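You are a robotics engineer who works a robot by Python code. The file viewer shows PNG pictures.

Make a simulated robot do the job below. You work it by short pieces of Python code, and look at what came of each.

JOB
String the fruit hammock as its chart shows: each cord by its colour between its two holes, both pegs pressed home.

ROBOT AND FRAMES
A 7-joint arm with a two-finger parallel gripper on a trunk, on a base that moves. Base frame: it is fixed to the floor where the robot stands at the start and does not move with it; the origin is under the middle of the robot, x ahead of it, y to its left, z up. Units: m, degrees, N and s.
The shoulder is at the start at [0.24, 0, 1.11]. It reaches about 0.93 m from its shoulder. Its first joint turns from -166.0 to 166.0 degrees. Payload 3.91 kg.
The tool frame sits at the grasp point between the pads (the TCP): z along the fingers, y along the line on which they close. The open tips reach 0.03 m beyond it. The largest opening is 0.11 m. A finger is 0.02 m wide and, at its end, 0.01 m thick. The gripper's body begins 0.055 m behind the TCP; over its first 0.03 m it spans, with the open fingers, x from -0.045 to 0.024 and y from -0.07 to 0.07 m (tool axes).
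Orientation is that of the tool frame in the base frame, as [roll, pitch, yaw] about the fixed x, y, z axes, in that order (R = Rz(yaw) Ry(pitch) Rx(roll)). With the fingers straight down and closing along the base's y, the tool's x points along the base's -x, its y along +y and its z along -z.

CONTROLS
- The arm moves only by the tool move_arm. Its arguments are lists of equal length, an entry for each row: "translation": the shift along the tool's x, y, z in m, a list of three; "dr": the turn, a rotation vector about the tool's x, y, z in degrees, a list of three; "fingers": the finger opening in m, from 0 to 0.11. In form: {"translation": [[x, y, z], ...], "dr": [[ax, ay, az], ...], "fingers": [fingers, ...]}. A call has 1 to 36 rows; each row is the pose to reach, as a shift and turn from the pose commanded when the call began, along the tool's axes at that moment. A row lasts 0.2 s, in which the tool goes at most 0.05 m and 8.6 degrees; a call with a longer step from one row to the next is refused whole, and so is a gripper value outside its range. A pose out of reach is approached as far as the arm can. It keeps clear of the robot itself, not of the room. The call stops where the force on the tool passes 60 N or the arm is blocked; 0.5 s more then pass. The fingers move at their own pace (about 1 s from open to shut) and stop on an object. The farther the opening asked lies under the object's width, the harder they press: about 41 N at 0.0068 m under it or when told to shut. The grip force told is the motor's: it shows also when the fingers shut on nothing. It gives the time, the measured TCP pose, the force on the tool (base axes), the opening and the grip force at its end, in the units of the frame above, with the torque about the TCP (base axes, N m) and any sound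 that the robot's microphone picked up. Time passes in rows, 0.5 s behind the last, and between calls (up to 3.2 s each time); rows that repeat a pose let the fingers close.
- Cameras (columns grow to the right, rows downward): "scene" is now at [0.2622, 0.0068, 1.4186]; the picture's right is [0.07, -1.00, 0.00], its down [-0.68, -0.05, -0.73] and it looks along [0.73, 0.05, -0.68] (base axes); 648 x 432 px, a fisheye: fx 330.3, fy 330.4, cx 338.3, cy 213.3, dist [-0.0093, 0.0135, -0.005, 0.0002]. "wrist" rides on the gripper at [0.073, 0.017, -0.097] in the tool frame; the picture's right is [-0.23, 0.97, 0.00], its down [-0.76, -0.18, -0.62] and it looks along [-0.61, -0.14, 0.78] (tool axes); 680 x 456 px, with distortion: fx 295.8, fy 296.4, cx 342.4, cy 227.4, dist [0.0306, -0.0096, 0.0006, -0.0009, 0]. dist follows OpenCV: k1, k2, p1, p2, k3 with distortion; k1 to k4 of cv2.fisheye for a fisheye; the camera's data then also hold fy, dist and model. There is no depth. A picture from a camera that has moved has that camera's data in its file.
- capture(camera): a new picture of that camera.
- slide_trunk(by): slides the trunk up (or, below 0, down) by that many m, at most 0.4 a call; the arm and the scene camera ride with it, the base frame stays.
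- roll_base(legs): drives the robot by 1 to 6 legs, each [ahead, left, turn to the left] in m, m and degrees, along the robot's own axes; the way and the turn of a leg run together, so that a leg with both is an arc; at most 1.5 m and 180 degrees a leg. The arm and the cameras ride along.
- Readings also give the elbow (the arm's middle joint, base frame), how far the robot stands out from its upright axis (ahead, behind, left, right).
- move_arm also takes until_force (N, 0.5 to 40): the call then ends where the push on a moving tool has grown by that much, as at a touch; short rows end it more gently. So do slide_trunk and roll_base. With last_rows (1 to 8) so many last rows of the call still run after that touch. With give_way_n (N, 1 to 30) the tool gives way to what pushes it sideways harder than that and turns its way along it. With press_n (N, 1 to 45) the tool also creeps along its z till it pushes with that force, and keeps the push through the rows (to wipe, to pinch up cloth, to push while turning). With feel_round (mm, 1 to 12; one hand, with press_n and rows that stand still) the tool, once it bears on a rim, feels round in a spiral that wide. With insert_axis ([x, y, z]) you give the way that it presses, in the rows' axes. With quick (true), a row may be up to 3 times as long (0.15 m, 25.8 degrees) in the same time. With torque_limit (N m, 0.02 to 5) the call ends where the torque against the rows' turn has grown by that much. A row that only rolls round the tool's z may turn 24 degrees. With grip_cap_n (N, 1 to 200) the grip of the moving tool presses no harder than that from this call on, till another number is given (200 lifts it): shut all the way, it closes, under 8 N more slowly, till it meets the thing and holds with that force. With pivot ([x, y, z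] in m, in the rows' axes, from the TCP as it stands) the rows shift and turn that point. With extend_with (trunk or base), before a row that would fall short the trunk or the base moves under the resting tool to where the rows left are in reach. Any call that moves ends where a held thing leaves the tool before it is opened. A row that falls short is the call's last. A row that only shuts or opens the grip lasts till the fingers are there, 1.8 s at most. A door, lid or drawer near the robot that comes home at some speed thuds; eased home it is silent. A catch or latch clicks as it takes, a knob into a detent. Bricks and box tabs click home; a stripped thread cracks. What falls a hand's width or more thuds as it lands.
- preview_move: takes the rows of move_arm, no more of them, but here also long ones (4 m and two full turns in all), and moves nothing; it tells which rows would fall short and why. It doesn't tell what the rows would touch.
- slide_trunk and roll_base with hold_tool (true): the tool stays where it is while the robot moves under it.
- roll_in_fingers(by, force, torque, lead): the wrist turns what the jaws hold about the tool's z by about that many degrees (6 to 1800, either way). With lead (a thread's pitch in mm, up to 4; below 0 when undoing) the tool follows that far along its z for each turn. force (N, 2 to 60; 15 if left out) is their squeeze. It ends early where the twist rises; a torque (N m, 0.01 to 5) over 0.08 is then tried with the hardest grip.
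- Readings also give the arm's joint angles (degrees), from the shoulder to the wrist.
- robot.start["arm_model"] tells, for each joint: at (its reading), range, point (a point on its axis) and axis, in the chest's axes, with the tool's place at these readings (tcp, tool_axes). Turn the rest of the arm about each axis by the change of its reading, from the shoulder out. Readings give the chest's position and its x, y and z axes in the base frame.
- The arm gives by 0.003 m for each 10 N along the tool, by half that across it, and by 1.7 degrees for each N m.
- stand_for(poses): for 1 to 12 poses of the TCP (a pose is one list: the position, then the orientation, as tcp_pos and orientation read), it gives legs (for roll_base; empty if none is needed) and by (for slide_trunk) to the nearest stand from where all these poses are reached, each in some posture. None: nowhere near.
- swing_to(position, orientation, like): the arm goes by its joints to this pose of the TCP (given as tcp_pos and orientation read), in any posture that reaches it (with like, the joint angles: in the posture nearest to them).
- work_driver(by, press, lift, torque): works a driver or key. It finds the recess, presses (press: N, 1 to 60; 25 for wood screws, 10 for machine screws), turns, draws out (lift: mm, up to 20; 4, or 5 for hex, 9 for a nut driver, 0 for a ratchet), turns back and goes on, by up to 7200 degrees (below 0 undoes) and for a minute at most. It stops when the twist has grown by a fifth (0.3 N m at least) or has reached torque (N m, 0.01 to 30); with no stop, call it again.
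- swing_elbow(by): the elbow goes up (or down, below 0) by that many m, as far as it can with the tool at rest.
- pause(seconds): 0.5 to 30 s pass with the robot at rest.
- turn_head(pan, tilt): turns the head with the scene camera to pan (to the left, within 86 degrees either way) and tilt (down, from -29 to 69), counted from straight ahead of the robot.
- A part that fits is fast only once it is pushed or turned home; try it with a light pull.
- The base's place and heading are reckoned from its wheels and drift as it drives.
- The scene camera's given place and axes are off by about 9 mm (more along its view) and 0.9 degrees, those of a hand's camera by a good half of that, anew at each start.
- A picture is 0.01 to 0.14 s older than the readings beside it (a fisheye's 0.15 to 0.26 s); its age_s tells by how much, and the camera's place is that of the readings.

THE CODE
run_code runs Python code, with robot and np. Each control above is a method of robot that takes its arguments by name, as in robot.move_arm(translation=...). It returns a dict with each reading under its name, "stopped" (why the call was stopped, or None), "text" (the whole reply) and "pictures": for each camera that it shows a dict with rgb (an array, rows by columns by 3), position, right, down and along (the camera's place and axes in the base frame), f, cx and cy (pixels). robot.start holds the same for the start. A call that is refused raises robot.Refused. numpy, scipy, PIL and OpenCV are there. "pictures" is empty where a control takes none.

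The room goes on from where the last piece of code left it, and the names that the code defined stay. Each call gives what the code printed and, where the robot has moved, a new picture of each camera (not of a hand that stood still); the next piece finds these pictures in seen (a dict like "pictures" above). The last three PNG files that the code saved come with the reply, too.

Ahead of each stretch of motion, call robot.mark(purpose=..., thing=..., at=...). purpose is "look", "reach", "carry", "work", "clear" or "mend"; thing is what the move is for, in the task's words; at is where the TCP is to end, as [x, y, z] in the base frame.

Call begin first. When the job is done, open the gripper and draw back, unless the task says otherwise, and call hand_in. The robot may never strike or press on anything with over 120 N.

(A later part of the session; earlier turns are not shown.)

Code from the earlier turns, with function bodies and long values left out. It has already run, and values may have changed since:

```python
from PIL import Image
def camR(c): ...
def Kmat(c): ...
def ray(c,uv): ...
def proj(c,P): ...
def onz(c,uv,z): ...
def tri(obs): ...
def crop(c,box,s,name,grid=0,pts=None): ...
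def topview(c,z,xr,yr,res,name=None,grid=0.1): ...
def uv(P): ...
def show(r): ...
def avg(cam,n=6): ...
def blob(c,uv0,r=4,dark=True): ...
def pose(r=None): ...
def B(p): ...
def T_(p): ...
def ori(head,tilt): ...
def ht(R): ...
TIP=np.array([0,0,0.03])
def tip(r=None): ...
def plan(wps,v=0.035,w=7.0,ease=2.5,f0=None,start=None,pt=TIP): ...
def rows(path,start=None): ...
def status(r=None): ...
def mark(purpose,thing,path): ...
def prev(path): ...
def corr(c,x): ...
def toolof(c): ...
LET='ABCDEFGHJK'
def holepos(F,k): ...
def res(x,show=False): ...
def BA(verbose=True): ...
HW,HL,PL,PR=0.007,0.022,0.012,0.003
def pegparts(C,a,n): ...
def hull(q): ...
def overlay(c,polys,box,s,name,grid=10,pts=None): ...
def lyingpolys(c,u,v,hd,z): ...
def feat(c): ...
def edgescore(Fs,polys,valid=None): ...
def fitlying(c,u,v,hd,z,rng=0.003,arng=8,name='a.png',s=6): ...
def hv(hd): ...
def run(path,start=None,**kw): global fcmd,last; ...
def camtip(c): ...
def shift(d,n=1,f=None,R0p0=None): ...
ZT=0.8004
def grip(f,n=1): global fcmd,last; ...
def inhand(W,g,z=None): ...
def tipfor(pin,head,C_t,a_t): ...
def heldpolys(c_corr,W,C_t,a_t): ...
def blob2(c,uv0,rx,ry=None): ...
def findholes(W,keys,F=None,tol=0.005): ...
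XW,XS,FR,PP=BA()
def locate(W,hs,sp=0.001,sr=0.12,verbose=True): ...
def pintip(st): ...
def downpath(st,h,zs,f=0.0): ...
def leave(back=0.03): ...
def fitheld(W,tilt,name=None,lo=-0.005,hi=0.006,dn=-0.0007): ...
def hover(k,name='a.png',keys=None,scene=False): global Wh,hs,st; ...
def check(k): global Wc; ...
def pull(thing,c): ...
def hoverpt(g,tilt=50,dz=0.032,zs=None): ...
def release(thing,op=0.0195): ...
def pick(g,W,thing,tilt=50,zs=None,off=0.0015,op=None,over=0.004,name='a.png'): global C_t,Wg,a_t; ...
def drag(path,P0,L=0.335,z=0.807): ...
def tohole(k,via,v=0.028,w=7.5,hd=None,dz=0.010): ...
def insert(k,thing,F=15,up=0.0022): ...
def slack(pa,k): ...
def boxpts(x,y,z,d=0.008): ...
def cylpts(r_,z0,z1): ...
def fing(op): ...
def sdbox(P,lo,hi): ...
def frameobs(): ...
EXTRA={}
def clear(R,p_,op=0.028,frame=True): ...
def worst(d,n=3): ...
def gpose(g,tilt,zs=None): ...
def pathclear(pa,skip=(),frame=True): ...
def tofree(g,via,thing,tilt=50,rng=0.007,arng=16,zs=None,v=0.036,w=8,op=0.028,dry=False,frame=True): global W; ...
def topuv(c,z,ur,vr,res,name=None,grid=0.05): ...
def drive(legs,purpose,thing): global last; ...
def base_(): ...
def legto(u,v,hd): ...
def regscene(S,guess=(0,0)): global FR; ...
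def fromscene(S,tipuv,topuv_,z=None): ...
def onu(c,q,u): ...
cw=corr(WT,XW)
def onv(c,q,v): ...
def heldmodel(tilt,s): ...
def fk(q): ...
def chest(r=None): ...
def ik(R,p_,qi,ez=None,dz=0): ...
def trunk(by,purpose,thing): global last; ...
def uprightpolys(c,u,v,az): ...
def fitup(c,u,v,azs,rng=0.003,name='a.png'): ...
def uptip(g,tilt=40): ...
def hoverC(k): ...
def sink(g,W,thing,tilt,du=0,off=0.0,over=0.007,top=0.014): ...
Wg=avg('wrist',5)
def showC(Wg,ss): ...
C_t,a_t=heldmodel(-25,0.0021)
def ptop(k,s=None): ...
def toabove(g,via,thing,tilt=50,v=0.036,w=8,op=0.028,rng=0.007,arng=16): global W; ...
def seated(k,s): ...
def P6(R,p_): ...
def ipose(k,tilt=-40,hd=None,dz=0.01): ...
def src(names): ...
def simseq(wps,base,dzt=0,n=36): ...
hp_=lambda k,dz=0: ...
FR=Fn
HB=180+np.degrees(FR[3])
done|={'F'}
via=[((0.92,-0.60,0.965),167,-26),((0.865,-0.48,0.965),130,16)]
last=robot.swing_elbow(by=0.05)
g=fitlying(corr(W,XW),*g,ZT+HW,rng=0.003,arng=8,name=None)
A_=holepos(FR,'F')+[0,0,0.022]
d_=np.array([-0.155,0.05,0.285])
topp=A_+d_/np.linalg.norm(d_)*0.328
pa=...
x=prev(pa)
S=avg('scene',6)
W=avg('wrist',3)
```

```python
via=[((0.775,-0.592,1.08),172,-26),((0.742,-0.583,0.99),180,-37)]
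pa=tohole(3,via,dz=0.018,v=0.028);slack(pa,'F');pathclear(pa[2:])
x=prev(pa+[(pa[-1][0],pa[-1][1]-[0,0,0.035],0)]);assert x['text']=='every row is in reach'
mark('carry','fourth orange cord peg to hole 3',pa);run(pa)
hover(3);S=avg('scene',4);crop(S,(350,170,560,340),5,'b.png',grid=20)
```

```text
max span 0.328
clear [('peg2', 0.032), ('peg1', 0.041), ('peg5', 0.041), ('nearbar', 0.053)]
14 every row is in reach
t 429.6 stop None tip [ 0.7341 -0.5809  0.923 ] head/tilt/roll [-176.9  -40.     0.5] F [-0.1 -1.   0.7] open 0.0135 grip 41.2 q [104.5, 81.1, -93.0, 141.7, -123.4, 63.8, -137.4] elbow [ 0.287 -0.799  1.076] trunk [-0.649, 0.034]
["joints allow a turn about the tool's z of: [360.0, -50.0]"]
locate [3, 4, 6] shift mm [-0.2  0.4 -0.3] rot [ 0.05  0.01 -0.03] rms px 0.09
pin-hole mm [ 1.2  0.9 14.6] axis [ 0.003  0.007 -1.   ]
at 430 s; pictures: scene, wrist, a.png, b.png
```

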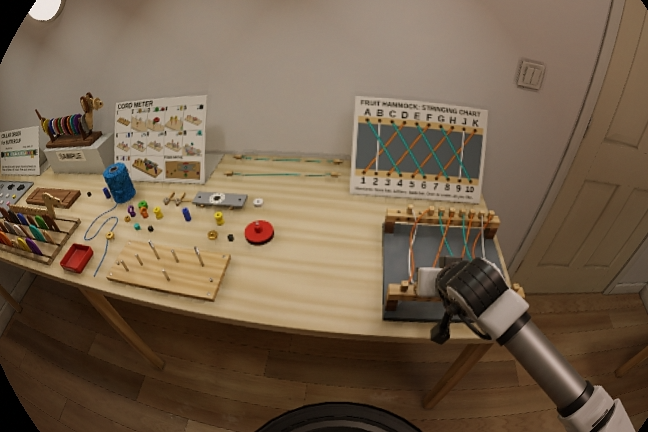

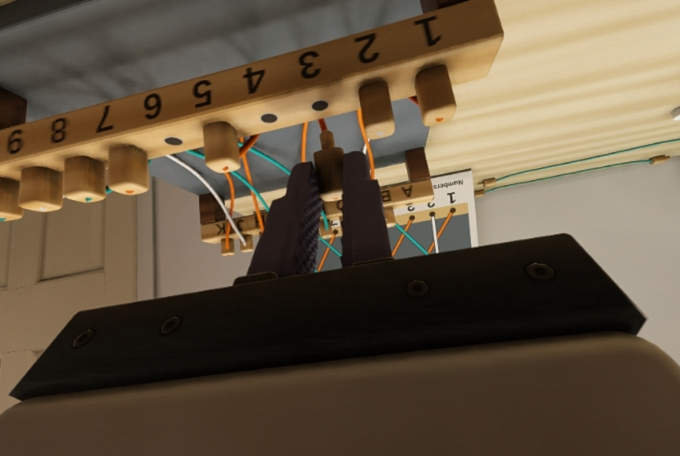

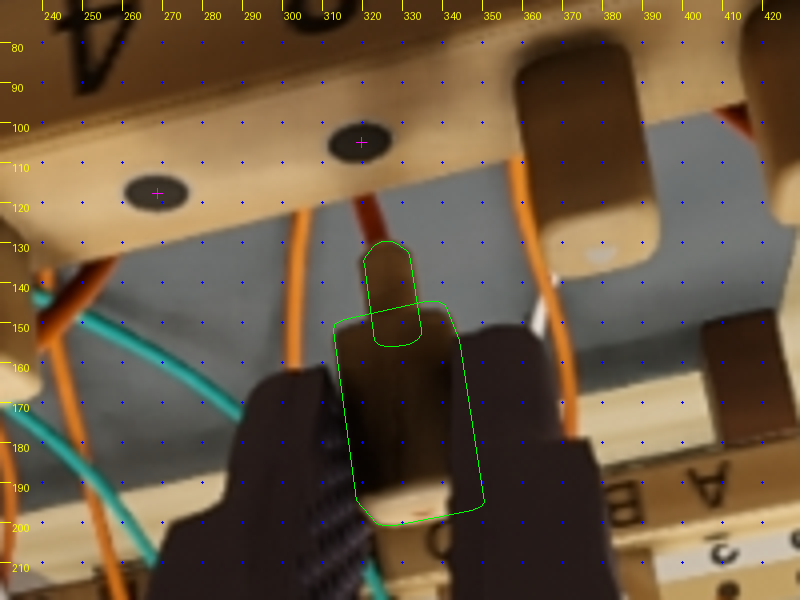

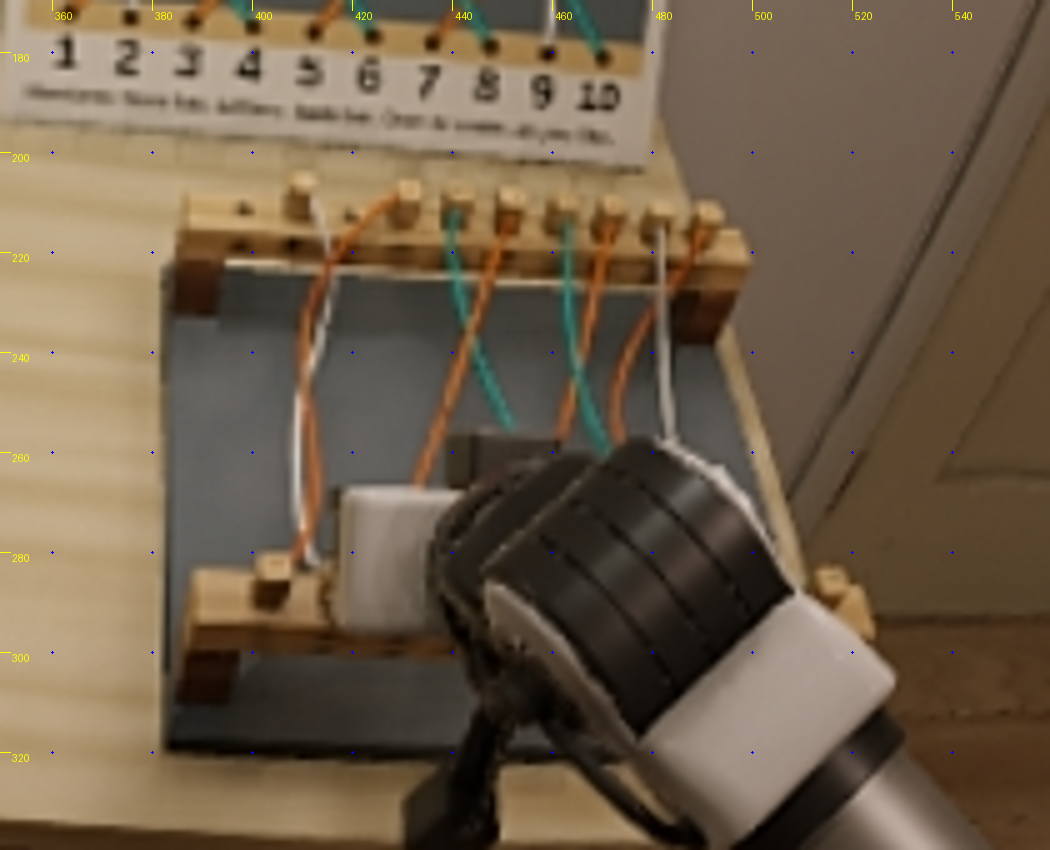

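```python
ok=insert(3,'fourth orange cord peg into hole 3',up=0.003);print(ok)
S=avg('scene',10);crop(S,(200,140,370,200),7,'b.png',grid=10)
```

```text
t 432.5 stop None tip [ 0.7325 -0.5818  0.9099] head/tilt/roll [-176.9  -40.     0. ] F [0.8 0.1 0.1] open 0.0135 grip 41.2 q [105.2, 80.5, -95.7, 141.7, -126.2, 62.6, -137.4] elbow [ 0.284 -0.792  1.071] trunk [-0.649, 0.033]
["joints allow a turn about the tool's z of: [360.0, -60.0]", 'a touch in row 9; it went on from row 16']
locate [4, 6] shift mm [-0.1  0.3 -0.4] rot [ 0.02  0.   -0.01] rms px 0.05
pin-hole mm [-0.9  0.4  0.1]
False
at 433 s; pictures: scene, wrist, a.png, b.png
```

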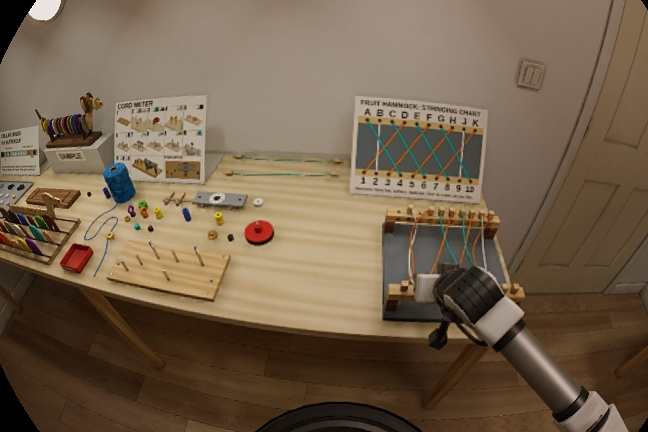

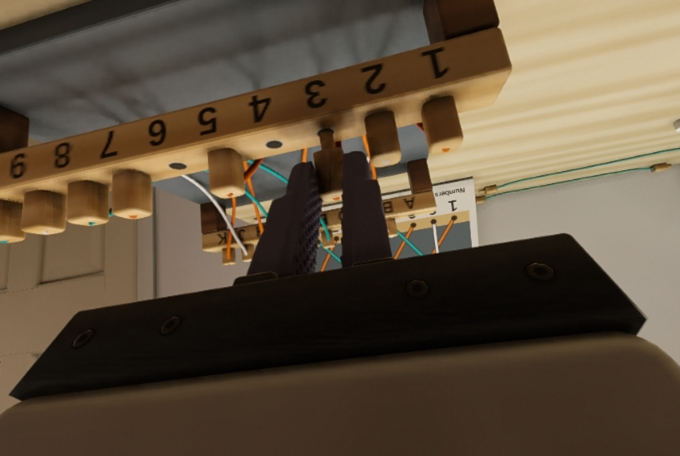

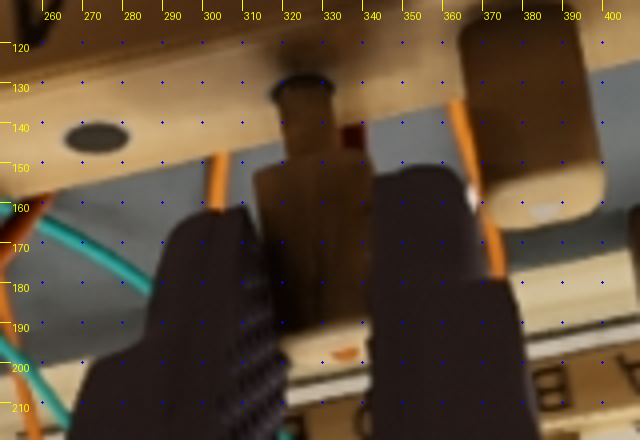

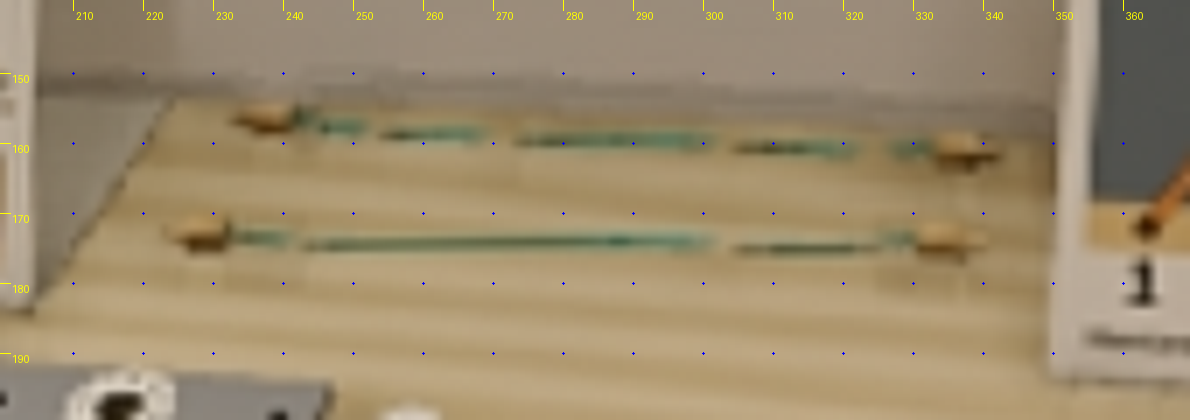

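```python
W2=avg('wrist',10);st=locate(W2,findholes(W2,[4,6]));print(((pintip(st)-holepos(FR,3))*1e3).round(2))
def gam(W,g_=0.55):
    d=dict(W);d['rgb']=(255*(W['rgb']/255.)**g_).astype(np.uint8);return d
t_=np.linspace(0,6.28,24);ring=proj(cw,(np.array([B(holepos(FR,3)+0.004*np.array([np.cos(a),np.sin(a),0])) for a in t_])-st[1])@st[0])
pl=[hull(proj(cw,x)) for x in pegparts(C_t,a_t,np.array([0,1.,0]))]
a1=overlay(gam(W2),pl+[ring],[305,118,350,210],9,None,grid=10);a2=crop(gam(W2),[305,118,350,210],9,None,grid=10);a3=crop(gam(Wh),[305,118,350,210],9,None,grid=10)
im=Image.new('RGB',(405*3,828));[im.paste(a,(405*i,0)) for i,a in enumerate((a1,a2,a3))];im.save('a.png')
```

```text
locate [4, 6] shift mm [-0.1  0.3 -0.4] rot [ 0.02  0.   -0.01] rms px 0.05
[-0.9   0.42  0.15]
at 433 s; pictures: a.png
```

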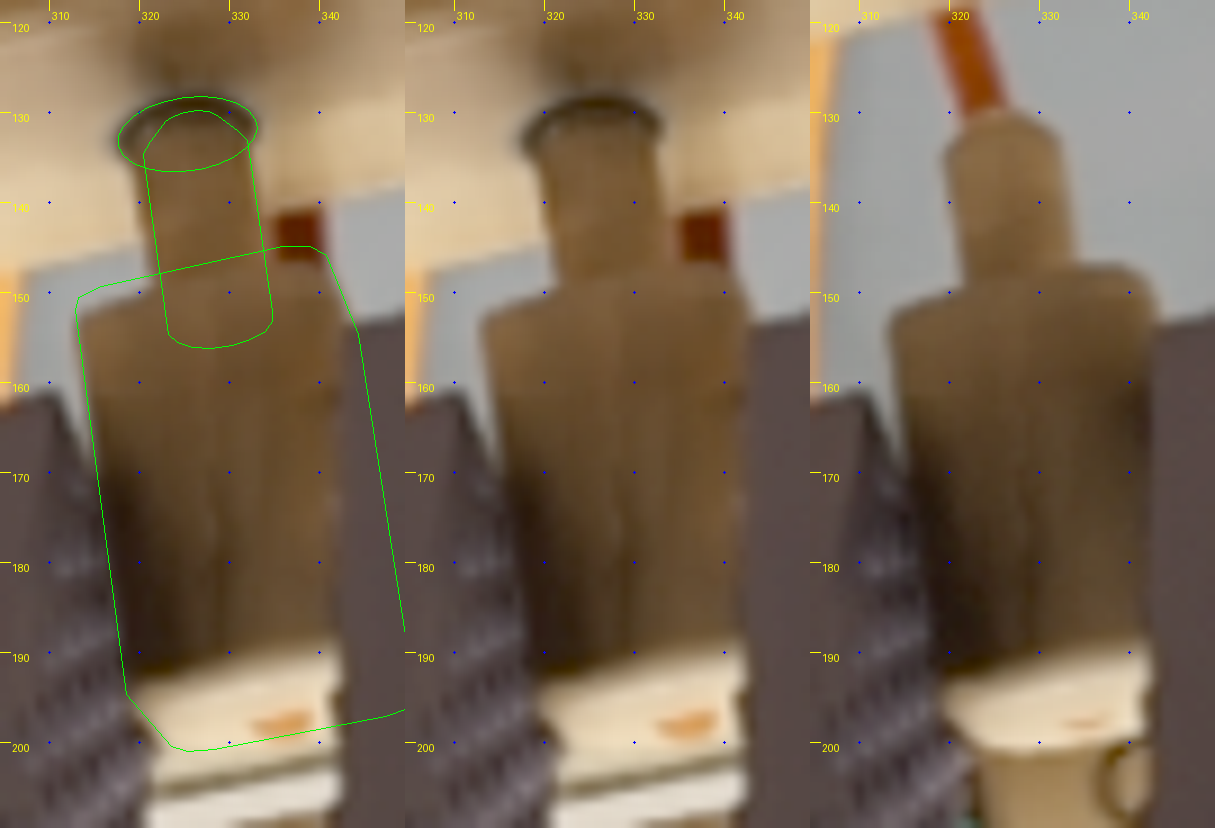

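```python
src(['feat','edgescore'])
def heldpolys(tilt,s,dn=0,dy=0,t0=50):
    C_,a0=heldmodel(t0,s);b=np.radians(tilt);a_=np.array([np.cos(b),0,np.sin(b)]);up=np.array([np.sin(b),0,-np.cos(b)])
    C_=C_+up*dn+[0,dy,0]
    pl=[hull(proj(cw,x)) for x in pegparts(C_,a_,np.array([0,1.,0]))]
    e=proj(cw,[C_-a_*HL/2+up*HW+[0,y,0] for y in(-.005,.005)])
    return pl,e,C_,a_
ims=[]
for tl,s_ in ((50,0.0003),(45,0.0),(40,-0.0004),(35,-0.0007)):
    pl,e,_,_=heldpolys(tl,s_,dy=-0.0002);ims.append(overlay(gam(Wh),pl+[e],[305,122,350,210],7,None,grid=10))
im=Image.new('RGB',(315*4,616));[im.paste(a,(315*i,0)) for i,a in enumerate(ims)];im.save('a.png')
ims=[]
for tl,s_ in ((50,0.0003),(45,0.0),(40,-0.0004),(35,-0.0007)):
    pl,e,_,_=heldpolys(tl,s_,dy=-0.0002);ims.append(overlay(Wg,pl+[e],[305,122,350,210],7,None,grid=10))
im=Image.new('RGB',(315*4,616));[im.paste(a,(315*i,0)) for i,a in enumerate(ims)];im.save('b.png')
```

```text
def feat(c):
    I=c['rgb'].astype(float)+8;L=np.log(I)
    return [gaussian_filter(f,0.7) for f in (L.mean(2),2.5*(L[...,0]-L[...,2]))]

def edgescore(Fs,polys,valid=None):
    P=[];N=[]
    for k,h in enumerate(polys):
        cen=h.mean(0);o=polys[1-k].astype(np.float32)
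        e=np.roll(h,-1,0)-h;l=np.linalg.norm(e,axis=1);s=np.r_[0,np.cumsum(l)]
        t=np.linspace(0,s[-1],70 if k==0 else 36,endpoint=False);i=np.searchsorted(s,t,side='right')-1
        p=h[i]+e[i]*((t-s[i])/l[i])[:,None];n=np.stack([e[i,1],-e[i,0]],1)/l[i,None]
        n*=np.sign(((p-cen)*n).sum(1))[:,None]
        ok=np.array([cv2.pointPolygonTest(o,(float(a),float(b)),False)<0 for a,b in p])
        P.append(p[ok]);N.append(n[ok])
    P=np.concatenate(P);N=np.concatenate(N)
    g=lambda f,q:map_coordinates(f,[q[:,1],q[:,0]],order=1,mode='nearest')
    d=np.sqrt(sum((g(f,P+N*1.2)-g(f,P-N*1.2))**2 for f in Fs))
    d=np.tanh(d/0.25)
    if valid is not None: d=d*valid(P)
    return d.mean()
at 433 s; pictures: a.png, b.png
```

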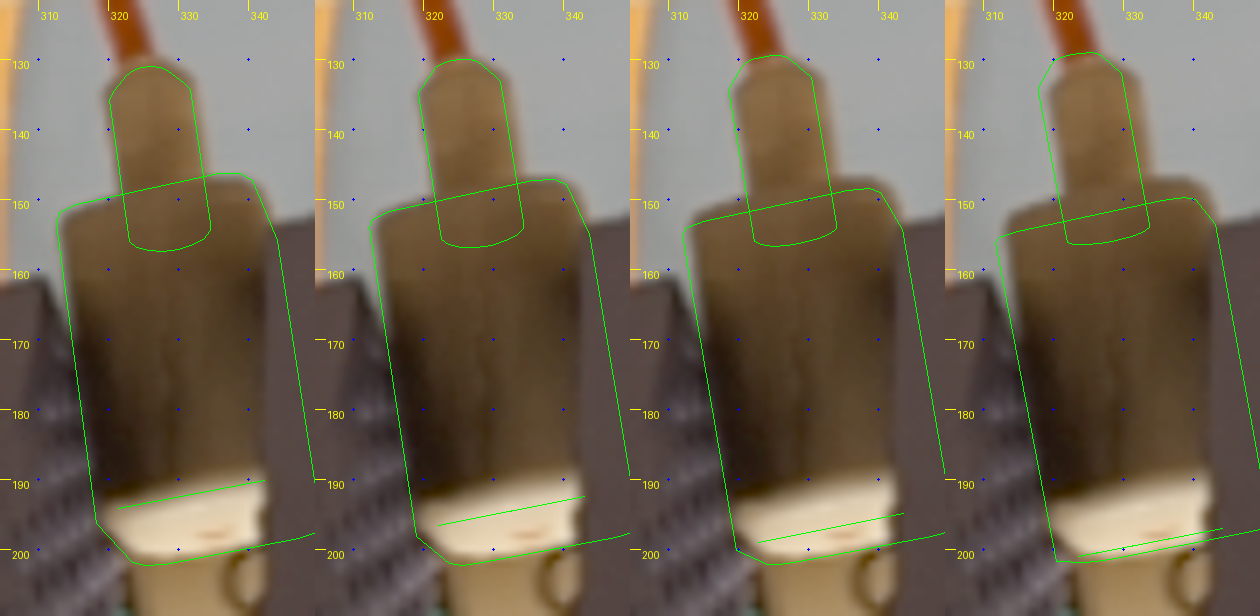

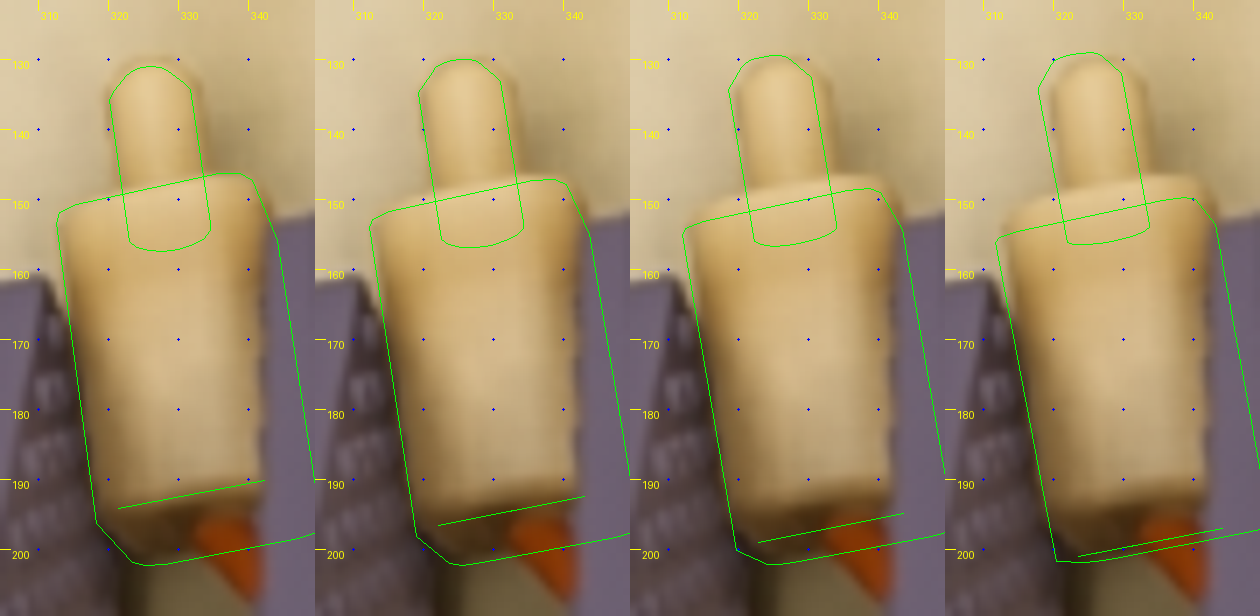

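```python
C_t,a_t=heldmodel(50,0.0006);h=holepos(FR,3)+[0.0003,0,0]
pa=downpath(st,h,[0.0012,0.0012]);mark('mend','fourth orange cord peg at hole 3',pa);run(pa,st)
hover(3,keys=[4,6])
ring=proj(cw,(np.array([B(holepos(FR,3)+0.004*np.array([np.cos(a),np.sin(a),0])) for a in t_])-st[1])@st[0])
overlay(gam(Wh),[hull(proj(cw,x)) for x in pegparts(C_t,a_t,np.array([0,1.,0]))]+[ring],[300,115,355,165],12,'a.png',grid=10)
```

```text
t 433.0 stop None tip [ 0.7318 -0.5826  0.9105] head/tilt/roll [-176.9  -40.     0. ] F [ 1.  -0.3 -0.1] open 0.0135 grip 41.1 q [105.0, 80.6, -95.5, 141.5, -125.9, 62.6, -137.5] elbow [ 0.284 -0.792  1.071] trunk [-0.649, 0.033]
["joints allow a turn about the tool's z of: [360.0, -60.0]"]
locate [4, 6] shift mm [-1.1  0.9 -1. ] rot [ 0.02  0.02 -0.02] rms px 0.1
pin-hole mm [ 0.1 -0.4  1.2] axis [-0.     0.002 -1.   ]
at 433 s; pictures: scene, wrist, a.png
```

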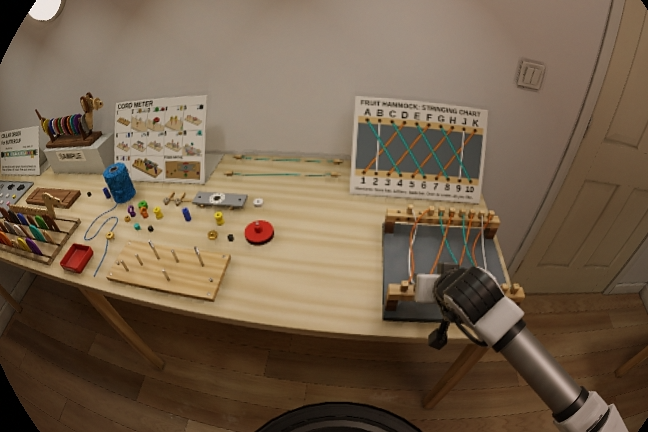

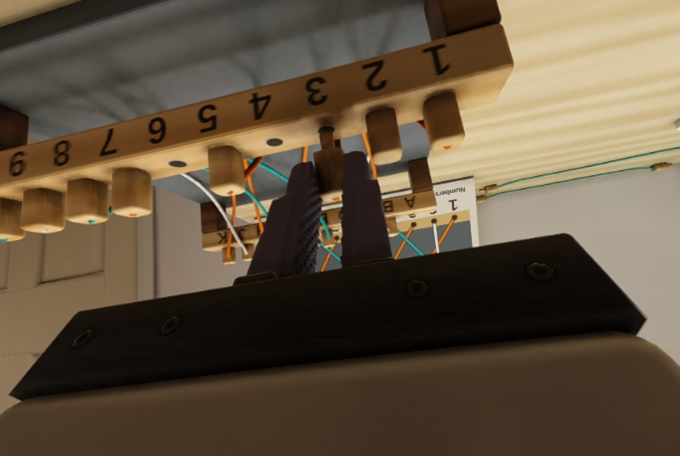

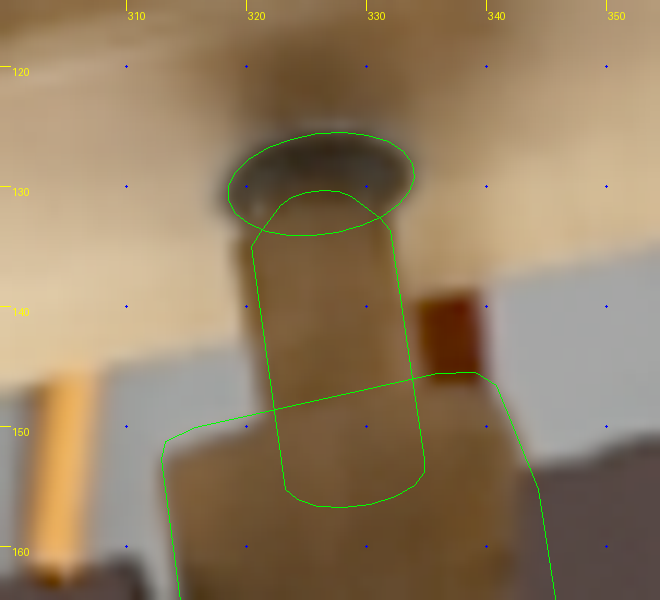

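```python
ok=insert(3,'fourth orange cord peg into hole 3',up=0.003);print(ok)
```

```text
t 435.7 stop None tip [ 0.7332 -0.5823  0.8942] head/tilt/roll [-176.9  -39.9    0.4] F [ 2.4  0.6 -5.2] open 0.0134 grip 41.1 q [105.2, 79.9, -97.9, 140.8, -127.8, 61.3, -137.6] elbow [ 0.283 -0.79   1.066] trunk [-0.649, 0.033]
["joints allow a turn about the tool's z of: [360.0, -60.0]", 'a touch in row 8; it went on from row 12', 'heard: snap']
locate [4, 6] shift mm [-0.6 -0.7  0.1] rot [ 0.    0.   -0.02] rms px 0.06
pin-hole mm [  0.9  -0.1 -13.3]
True
at 436 s; pictures: scene, wrist, a.png
```

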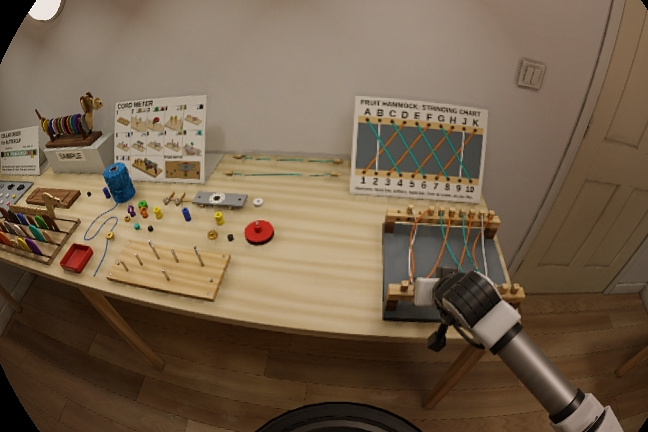

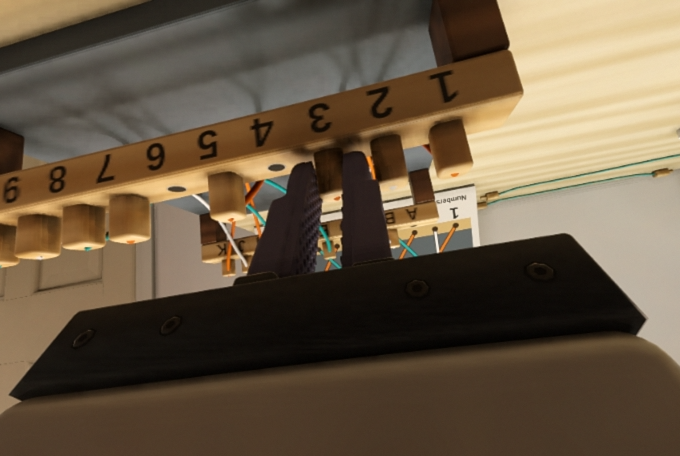

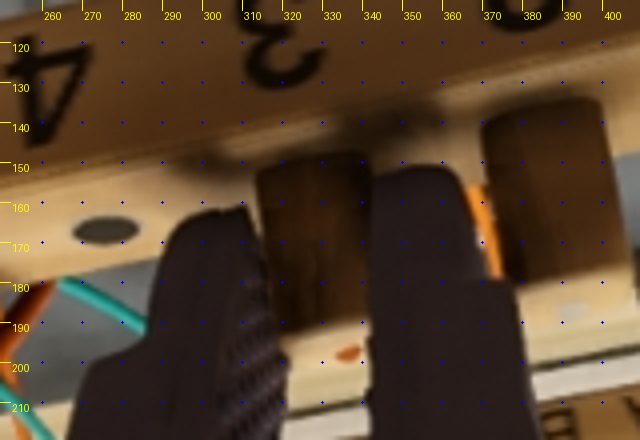

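```python
done|={3}
S=avg('scene',10)
g6=fromscene(S,(222,172.8),(232.5,173));g6r=fromscene(S,(340.5,174.5),(330.5,174));g7=fromscene(S,(232,157),(242,156.3));g7r=fromscene(S,(342.5,162),(333,161))
topuv(corr(S,XS),ZT+0.007,(0.85,1.4),(-0.5,0.25),0.0007,'a.png')
def simseq2(wps,base,dzt=0,n=36,first=None):
    b,_=base_();d=np.array([base[0]-b[0],base[1]-b[1],dzt])
    pa=plan([(tip()+[0,0,0.04],HB,-39,0.02),((0.76,-0.5,1.0),165,-15,0.02)]+[(np.array(t)-d,h,tl,0.02) for t,h,tl in wps],v=0.04,w=8)
    idx=np.linspace(0,len(pa)-1,min(n,len(pa))).astype(int)
    x=robot.preview_move(**rows([pa[i] for i in idx]))
    print(base,dzt,x['text'][:300])
    return [ (i+1,(T_(pa[j][1]+pa[j][0]@TIP)+d).round(2).tolist()) for i,j in enumerate(idx)]
s6=[((1.08,-0.15,0.97),100,30),((g6[0],g6[1],0.90),84,48),((g6[0],g6[1],0.80),84,50),((1.16,-0.03,0.97),84,42),((1.13,-0.15,1.09),88,30),((1.05,-0.24,1.115),100,18)]
for base in [(0.24,-0.33),(0.26,-0.33),(0.28,-0.36),(0.30,-0.40),(0.32,-0.455)]: o=simseq2(s6,base)
print(o)
```

```text
len 0.04 [1.1737 0.0479 0.8074] 94.11342949116148
len 0.033 [ 1.2113 -0.3114  0.8074] 273.5175554236017
len 0.039 [1.2781 0.0522 0.8074] 102.01759671618237
len 0.034 [ 1.2889 -0.3084  0.8074] 267.660647643181
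(0.24, -0.33) 0 every row is in reach
(0.26, -0.33) 0 every row is in reach
(0.28, -0.36) 0 every row is in reach
(0.3, -0.4) 0 every row is in reach
(0.32, -0.455) 0 every row is in reach
[(1, [0.97, -0.58, 0.9]), (2, [0.97, -0.58, 0.93]), (3, [0.97, -0.57, 0.96]), (4, [0.98, -0.55, 0.98]), (5, [0.99, -0.53, 0.99]), (6, [0.99, -0.5, 1.0]), (7, [1.0, -0.48, 1.0]), (8, [1.01, -0.45, 1.0]), (9, [1.02, -0.42, 1.0]), (10, [1.02, -0.38, 1.0]), (11, [1.03, -0.35, 0.99]), (12, [1.04, -0.32, 0.99]), (13, [1.04, -0.28, 0.99]), (14, [1.05, -0.24, 0.98]), (15, [1.06, -0.2, 0.98]), (16, [1.08, -0.16, 0.97]), (17, [1.09, -0.12, 0.97]), (18, [1.11, -0.09, 0.96]), (19, [1.14, -0.01, 0.94]), (20, [1.16, 0.02, 0.93]), (21, [1.17, 0.05, 0.91]), (22, [1.17, 0.05, 0.87]), (23, [1.17, 0.05, 0.83]), (24, [1.17, 0.04, 0.81]), (25, [1.17, 0.03, 0.85]), (26, [1.17, 0.01, 0.89]), (27, [1.16, -0.0, 0.92]), (28, [1.16, -0.02, 0.96]), (29, [1.16, -0.04, 0.99]), (30, [1.15, -0.07, 1.02]), (31, [1.15, -0.09, 1.05]), (32, [1.14, -0.12, 1.08]), (33, [1.13, -0.16, 1.09]), (34, [1.1, -0.19, 1.11]), (35, [1.07, -0.22, 1.11]), (36, [1.05, -0.24, 1.12])]
at 436 s; pictures: scene, wrist, a.png
```

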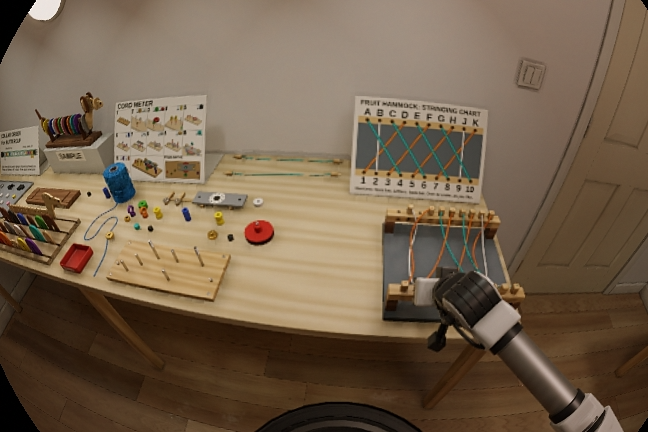

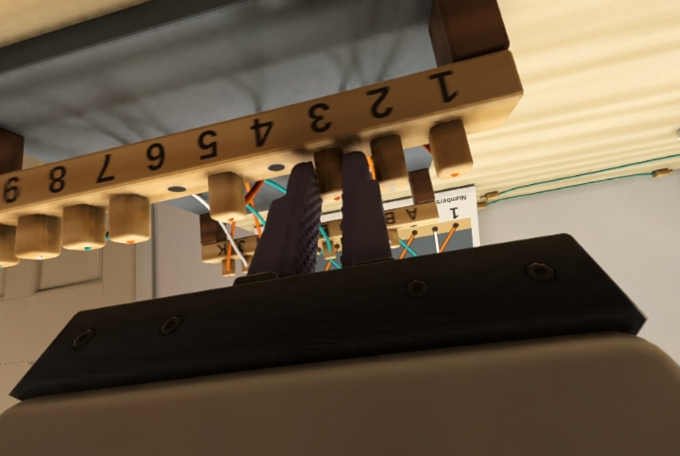

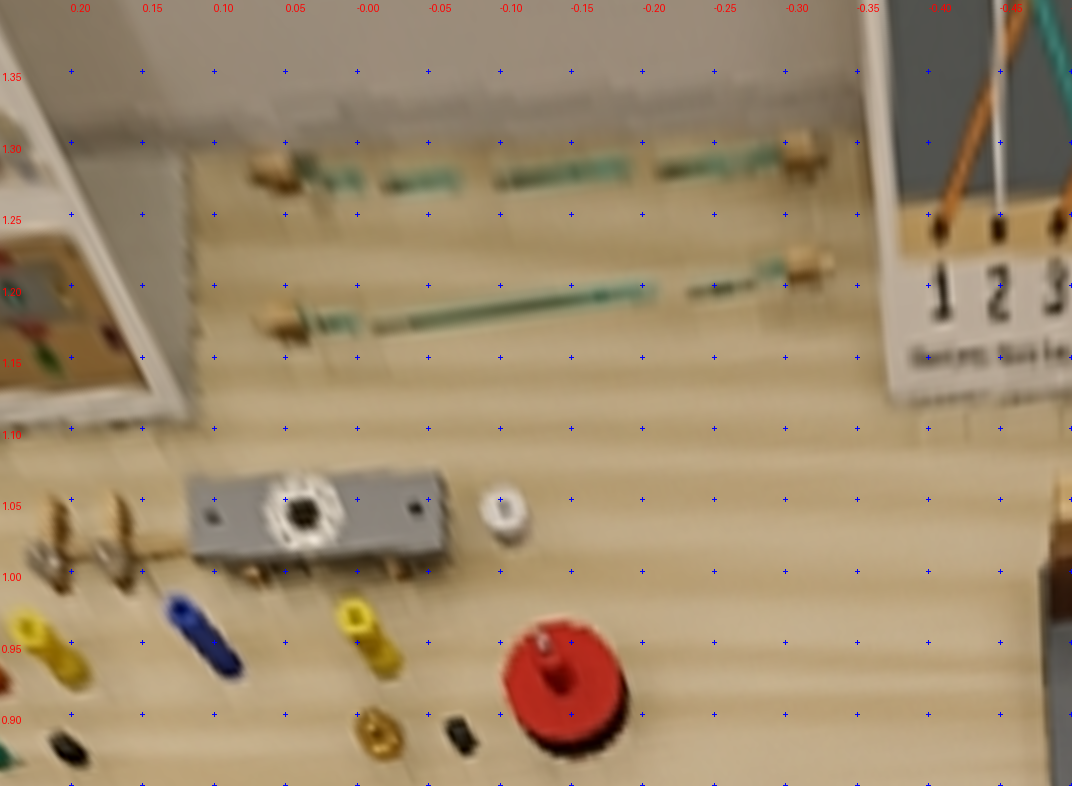

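```python
EXTRA['wall']=((1.308,-1,0.5),(1.5,1,2));EXTRA['meterchart']=((1.10,0.112,0.8),(1.32,0.55,1.09));EXTRA['chart']=((1.11,-0.82,0.8),(1.33,-0.365,1.09));EXTRA['plate']=((0.99,-0.13,0.8),(1.07,0.12,0.826));EXTRA['bobbins']=((0.86,-0.09,0.8),(0.99,0.25,0.855))
release('fourth orange cord peg in hole 3',0.018)
b,hd0=base_();d=np.array([0.28-b[0],-0.35-b[1],0])
up=tip()+[-0.006,0,0.035]
pa=plan([(up,HB,-39,0.018),((0.77,-0.49,0.99),162,-15,0.028),((0.87,-0.27,0.97),112,25,0.028),(np.array([1.168,0.03,0.915])-d,86,47,0.028)],v=0.038,w=8)
pathclear(pa[3:]);x=prev(pa);assert x['text']=='every row is in reach'
mark('reach','third teal cord, left peg',pa);run(pa)
drive([legto(0.28,-0.35,hd0)],'reach','third teal cord, left peg')
S=avg('scene',6);W=avg('wrist',4)
topuv(corr(W,XW),ZT+0.007,(1.0,1.36),(-0.2,0.2),0.0004,'b.png')
```

```text
t 437.1 stop None tip [ 0.7333 -0.5821  0.8942] head/tilt/roll [-176.9  -39.9    0.4] F [ 0.3  0.1 -0.2] open 0.0182 grip 0.0 q [105.1, 79.9, -98.0, 140.8, -127.9, 61.2, -137.6] elbow [ 0.284 -0.794  1.064] trunk [-0.649, 0.034]
['mean force: [0.1, 0.06, -0.4]', "joints allow a turn about the tool's z of: [360.0, -60.0]"]
clear [('bobbins', 0.068), ('knob', 0.073), ('peg1', 0.076), ('peg2', 0.076)]
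22 every row is in reach
t 442.0 stop None tip [ 0.9709 -0.0759  0.9172] head/tilt/roll [86.1 46.9 -0.3] F [-0.2  0.7 -0.1] open 0.0276 grip 0.0 q [13.7, 78.7, -78.6, 55.2, -70.6, 59.9, -51.5] elbow [ 0.675 -0.472  1.072] trunk [-0.649, 0.034]
["joints allow a turn about the tool's z of: [260.0, -120.0]"]
t 444.1 stop None tip [1.165  0.0293 0.917 ] head/tilt/roll [86.1 47.   0.1] F [ 0.7 -0.2  0.6] open 0.0276 grip 0.0 q [13.9, 78.7, -78.7, 55.7, -70.9, 59.6, -51.4] elbow [ 0.869 -0.365  1.069] trunk [-0.649, 0.034]
base [ 0.275  -0.3502  0.    ] 20.4
at 444 s; pictures: scene, wrist, b.png
```

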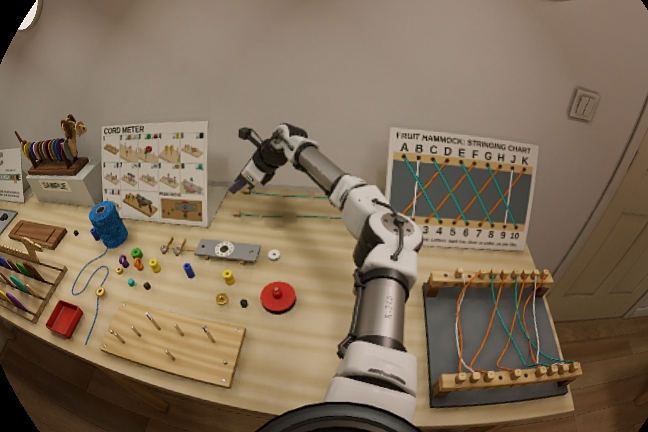

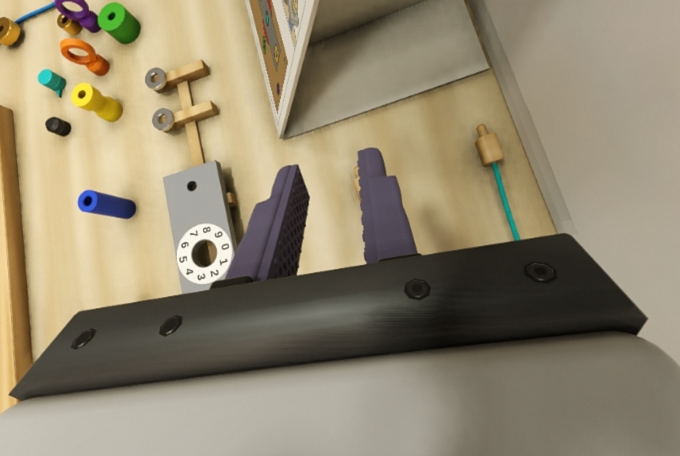

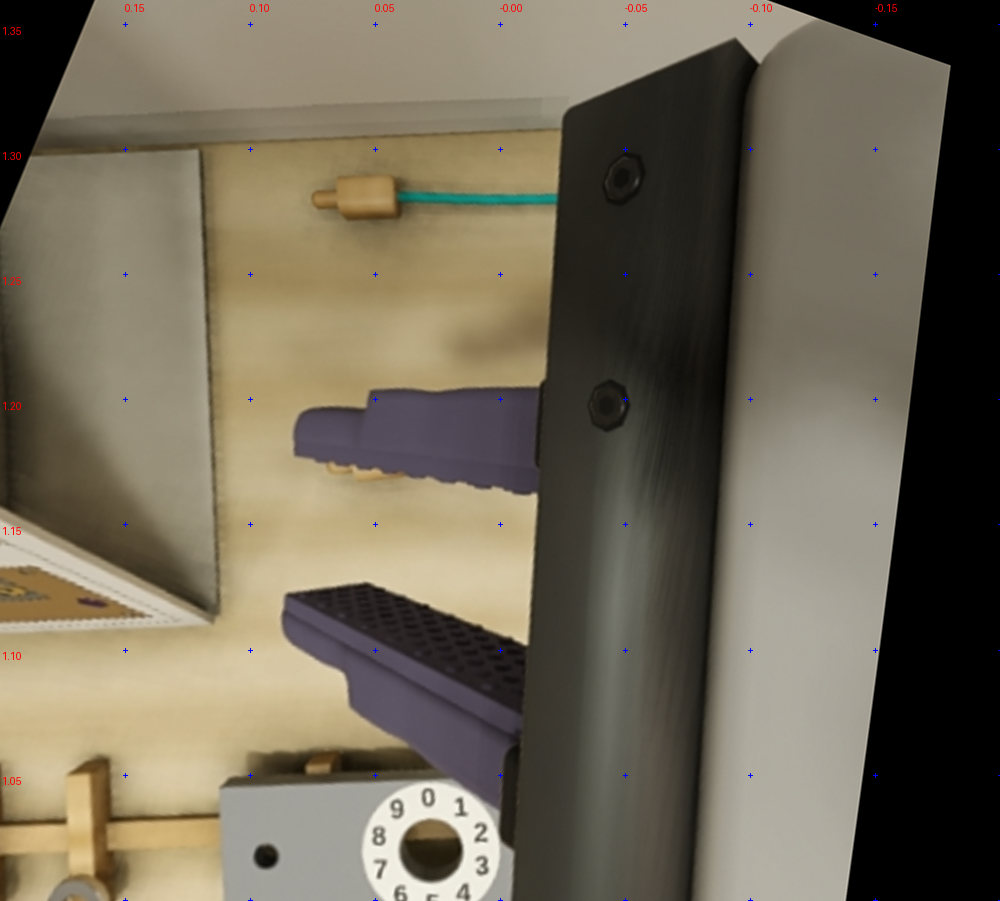

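```python
Wwall=W;g7=fitlying(corr(W,XW),1.280,0.052,90,ZT+HW,name='b.png');base7=base_()
g=(1.175,0.046,92);hp=hoverpt(g)
pa=plan([(hp,88,50,0.028)],v=0.025)
print(worst(clear(*gpose((g[0],g[1],88),50))));x=prev(pa+plan([((g[0],g[1],0.80),88,50,0.028)],start=pa[-1][:2]));assert x['text']=='every row is in reach'
mark('reach','third teal cord, left peg',pa);run(pa)
W=avg('wrist',4);g=fitlying(corr(W,XW),*g,ZT+HW,rng=0.006,arng=16)
```

```text
peg [ 1.2812  0.0523 92.2414] score 0.954
[('table', 0.028), ('plate', 0.042), ('wall', 0.075)]
10 every row is in reach
t 445.7 stop None tip [1.1755 0.0415 0.8398] head/tilt/roll [88.  49.6 -0.1] F [-0.   0.3 -0.3] open 0.0276 grip 0.1 q [7.0, 72.2, -75.8, 41.4, -67.8, 58.8, -66.3] elbow [ 0.86  -0.325  1.032] trunk [-0.649, 0.034]
["joints allow a turn about the tool's z of: [250.0, -100.0]"]
peg [ 1.1757  0.0456 97.7158] score 0.943
at 446 s; pictures: scene, wrist, b.png, a.png
```

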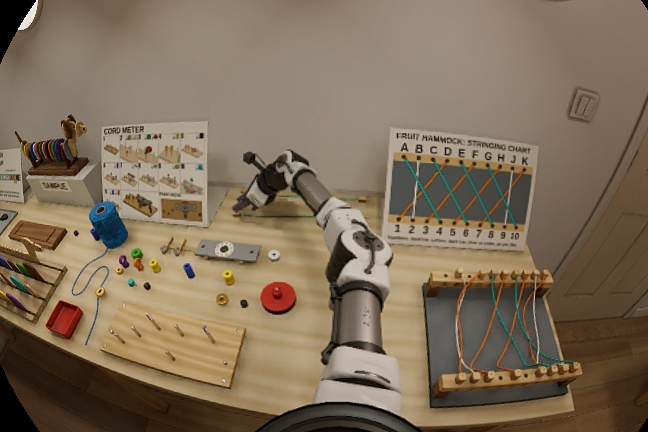

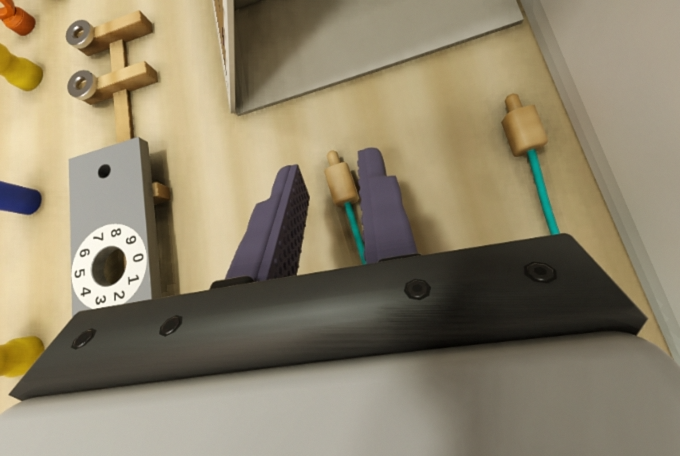

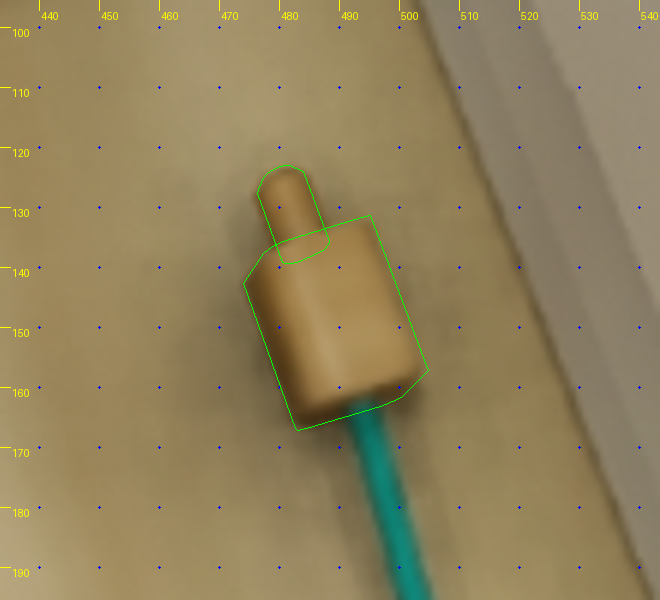

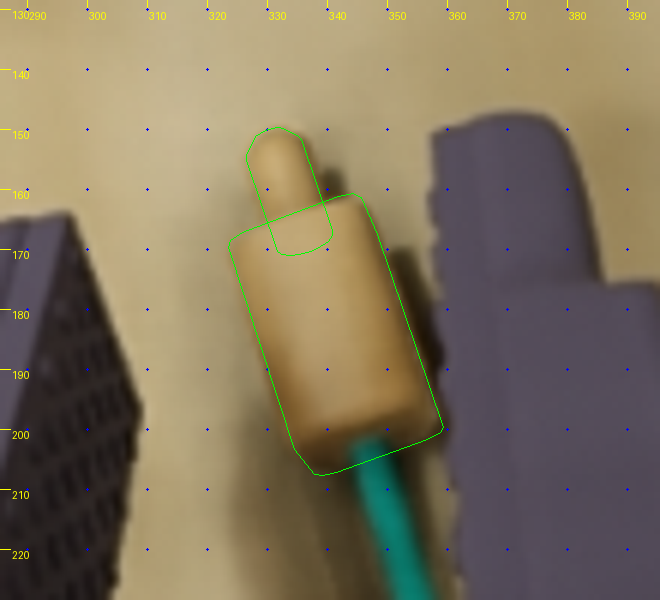

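```python
Wwall2=W
pick((g[0],g[1],90),W,'third teal cord, left peg',tilt=50,over=0.009,off=0.001)
S=avg('scene',8);Fn=regscene(S)
crop(S,(410,250,600,415),5,'b.png',grid=20,pts=proj(corr(S,XS),[B(holepos(Fn,k)) for k in list(range(1,11))+list(LET)]))
```

```text
t 448.9 stop None tip [1.1758 0.048  0.8083] head/tilt/roll [89.8 50.  -0.1] F [-0.1  0.  -0.2] open 0.0135 grip 41.1 q [1.7, 70.8, -73.5, 31.2, -65.5, 60.4, -74.6] elbow [ 0.855 -0.294  1.025] trunk [-0.649, 0.034]
["joints allow a turn about the tool's z of: [250.0, -100.0]", 'a touch in row 9; it went on from row 10']
camtip [1.1761 0.049  0.8072]
held offset mm -0.2 score 0.305
[4, 6, 'A', 'C'] rms 0.05 change [-0.0003 -0.0014] 0.052743888191898486
at 449 s; pictures: scene, wrist, a.png, b.png
```

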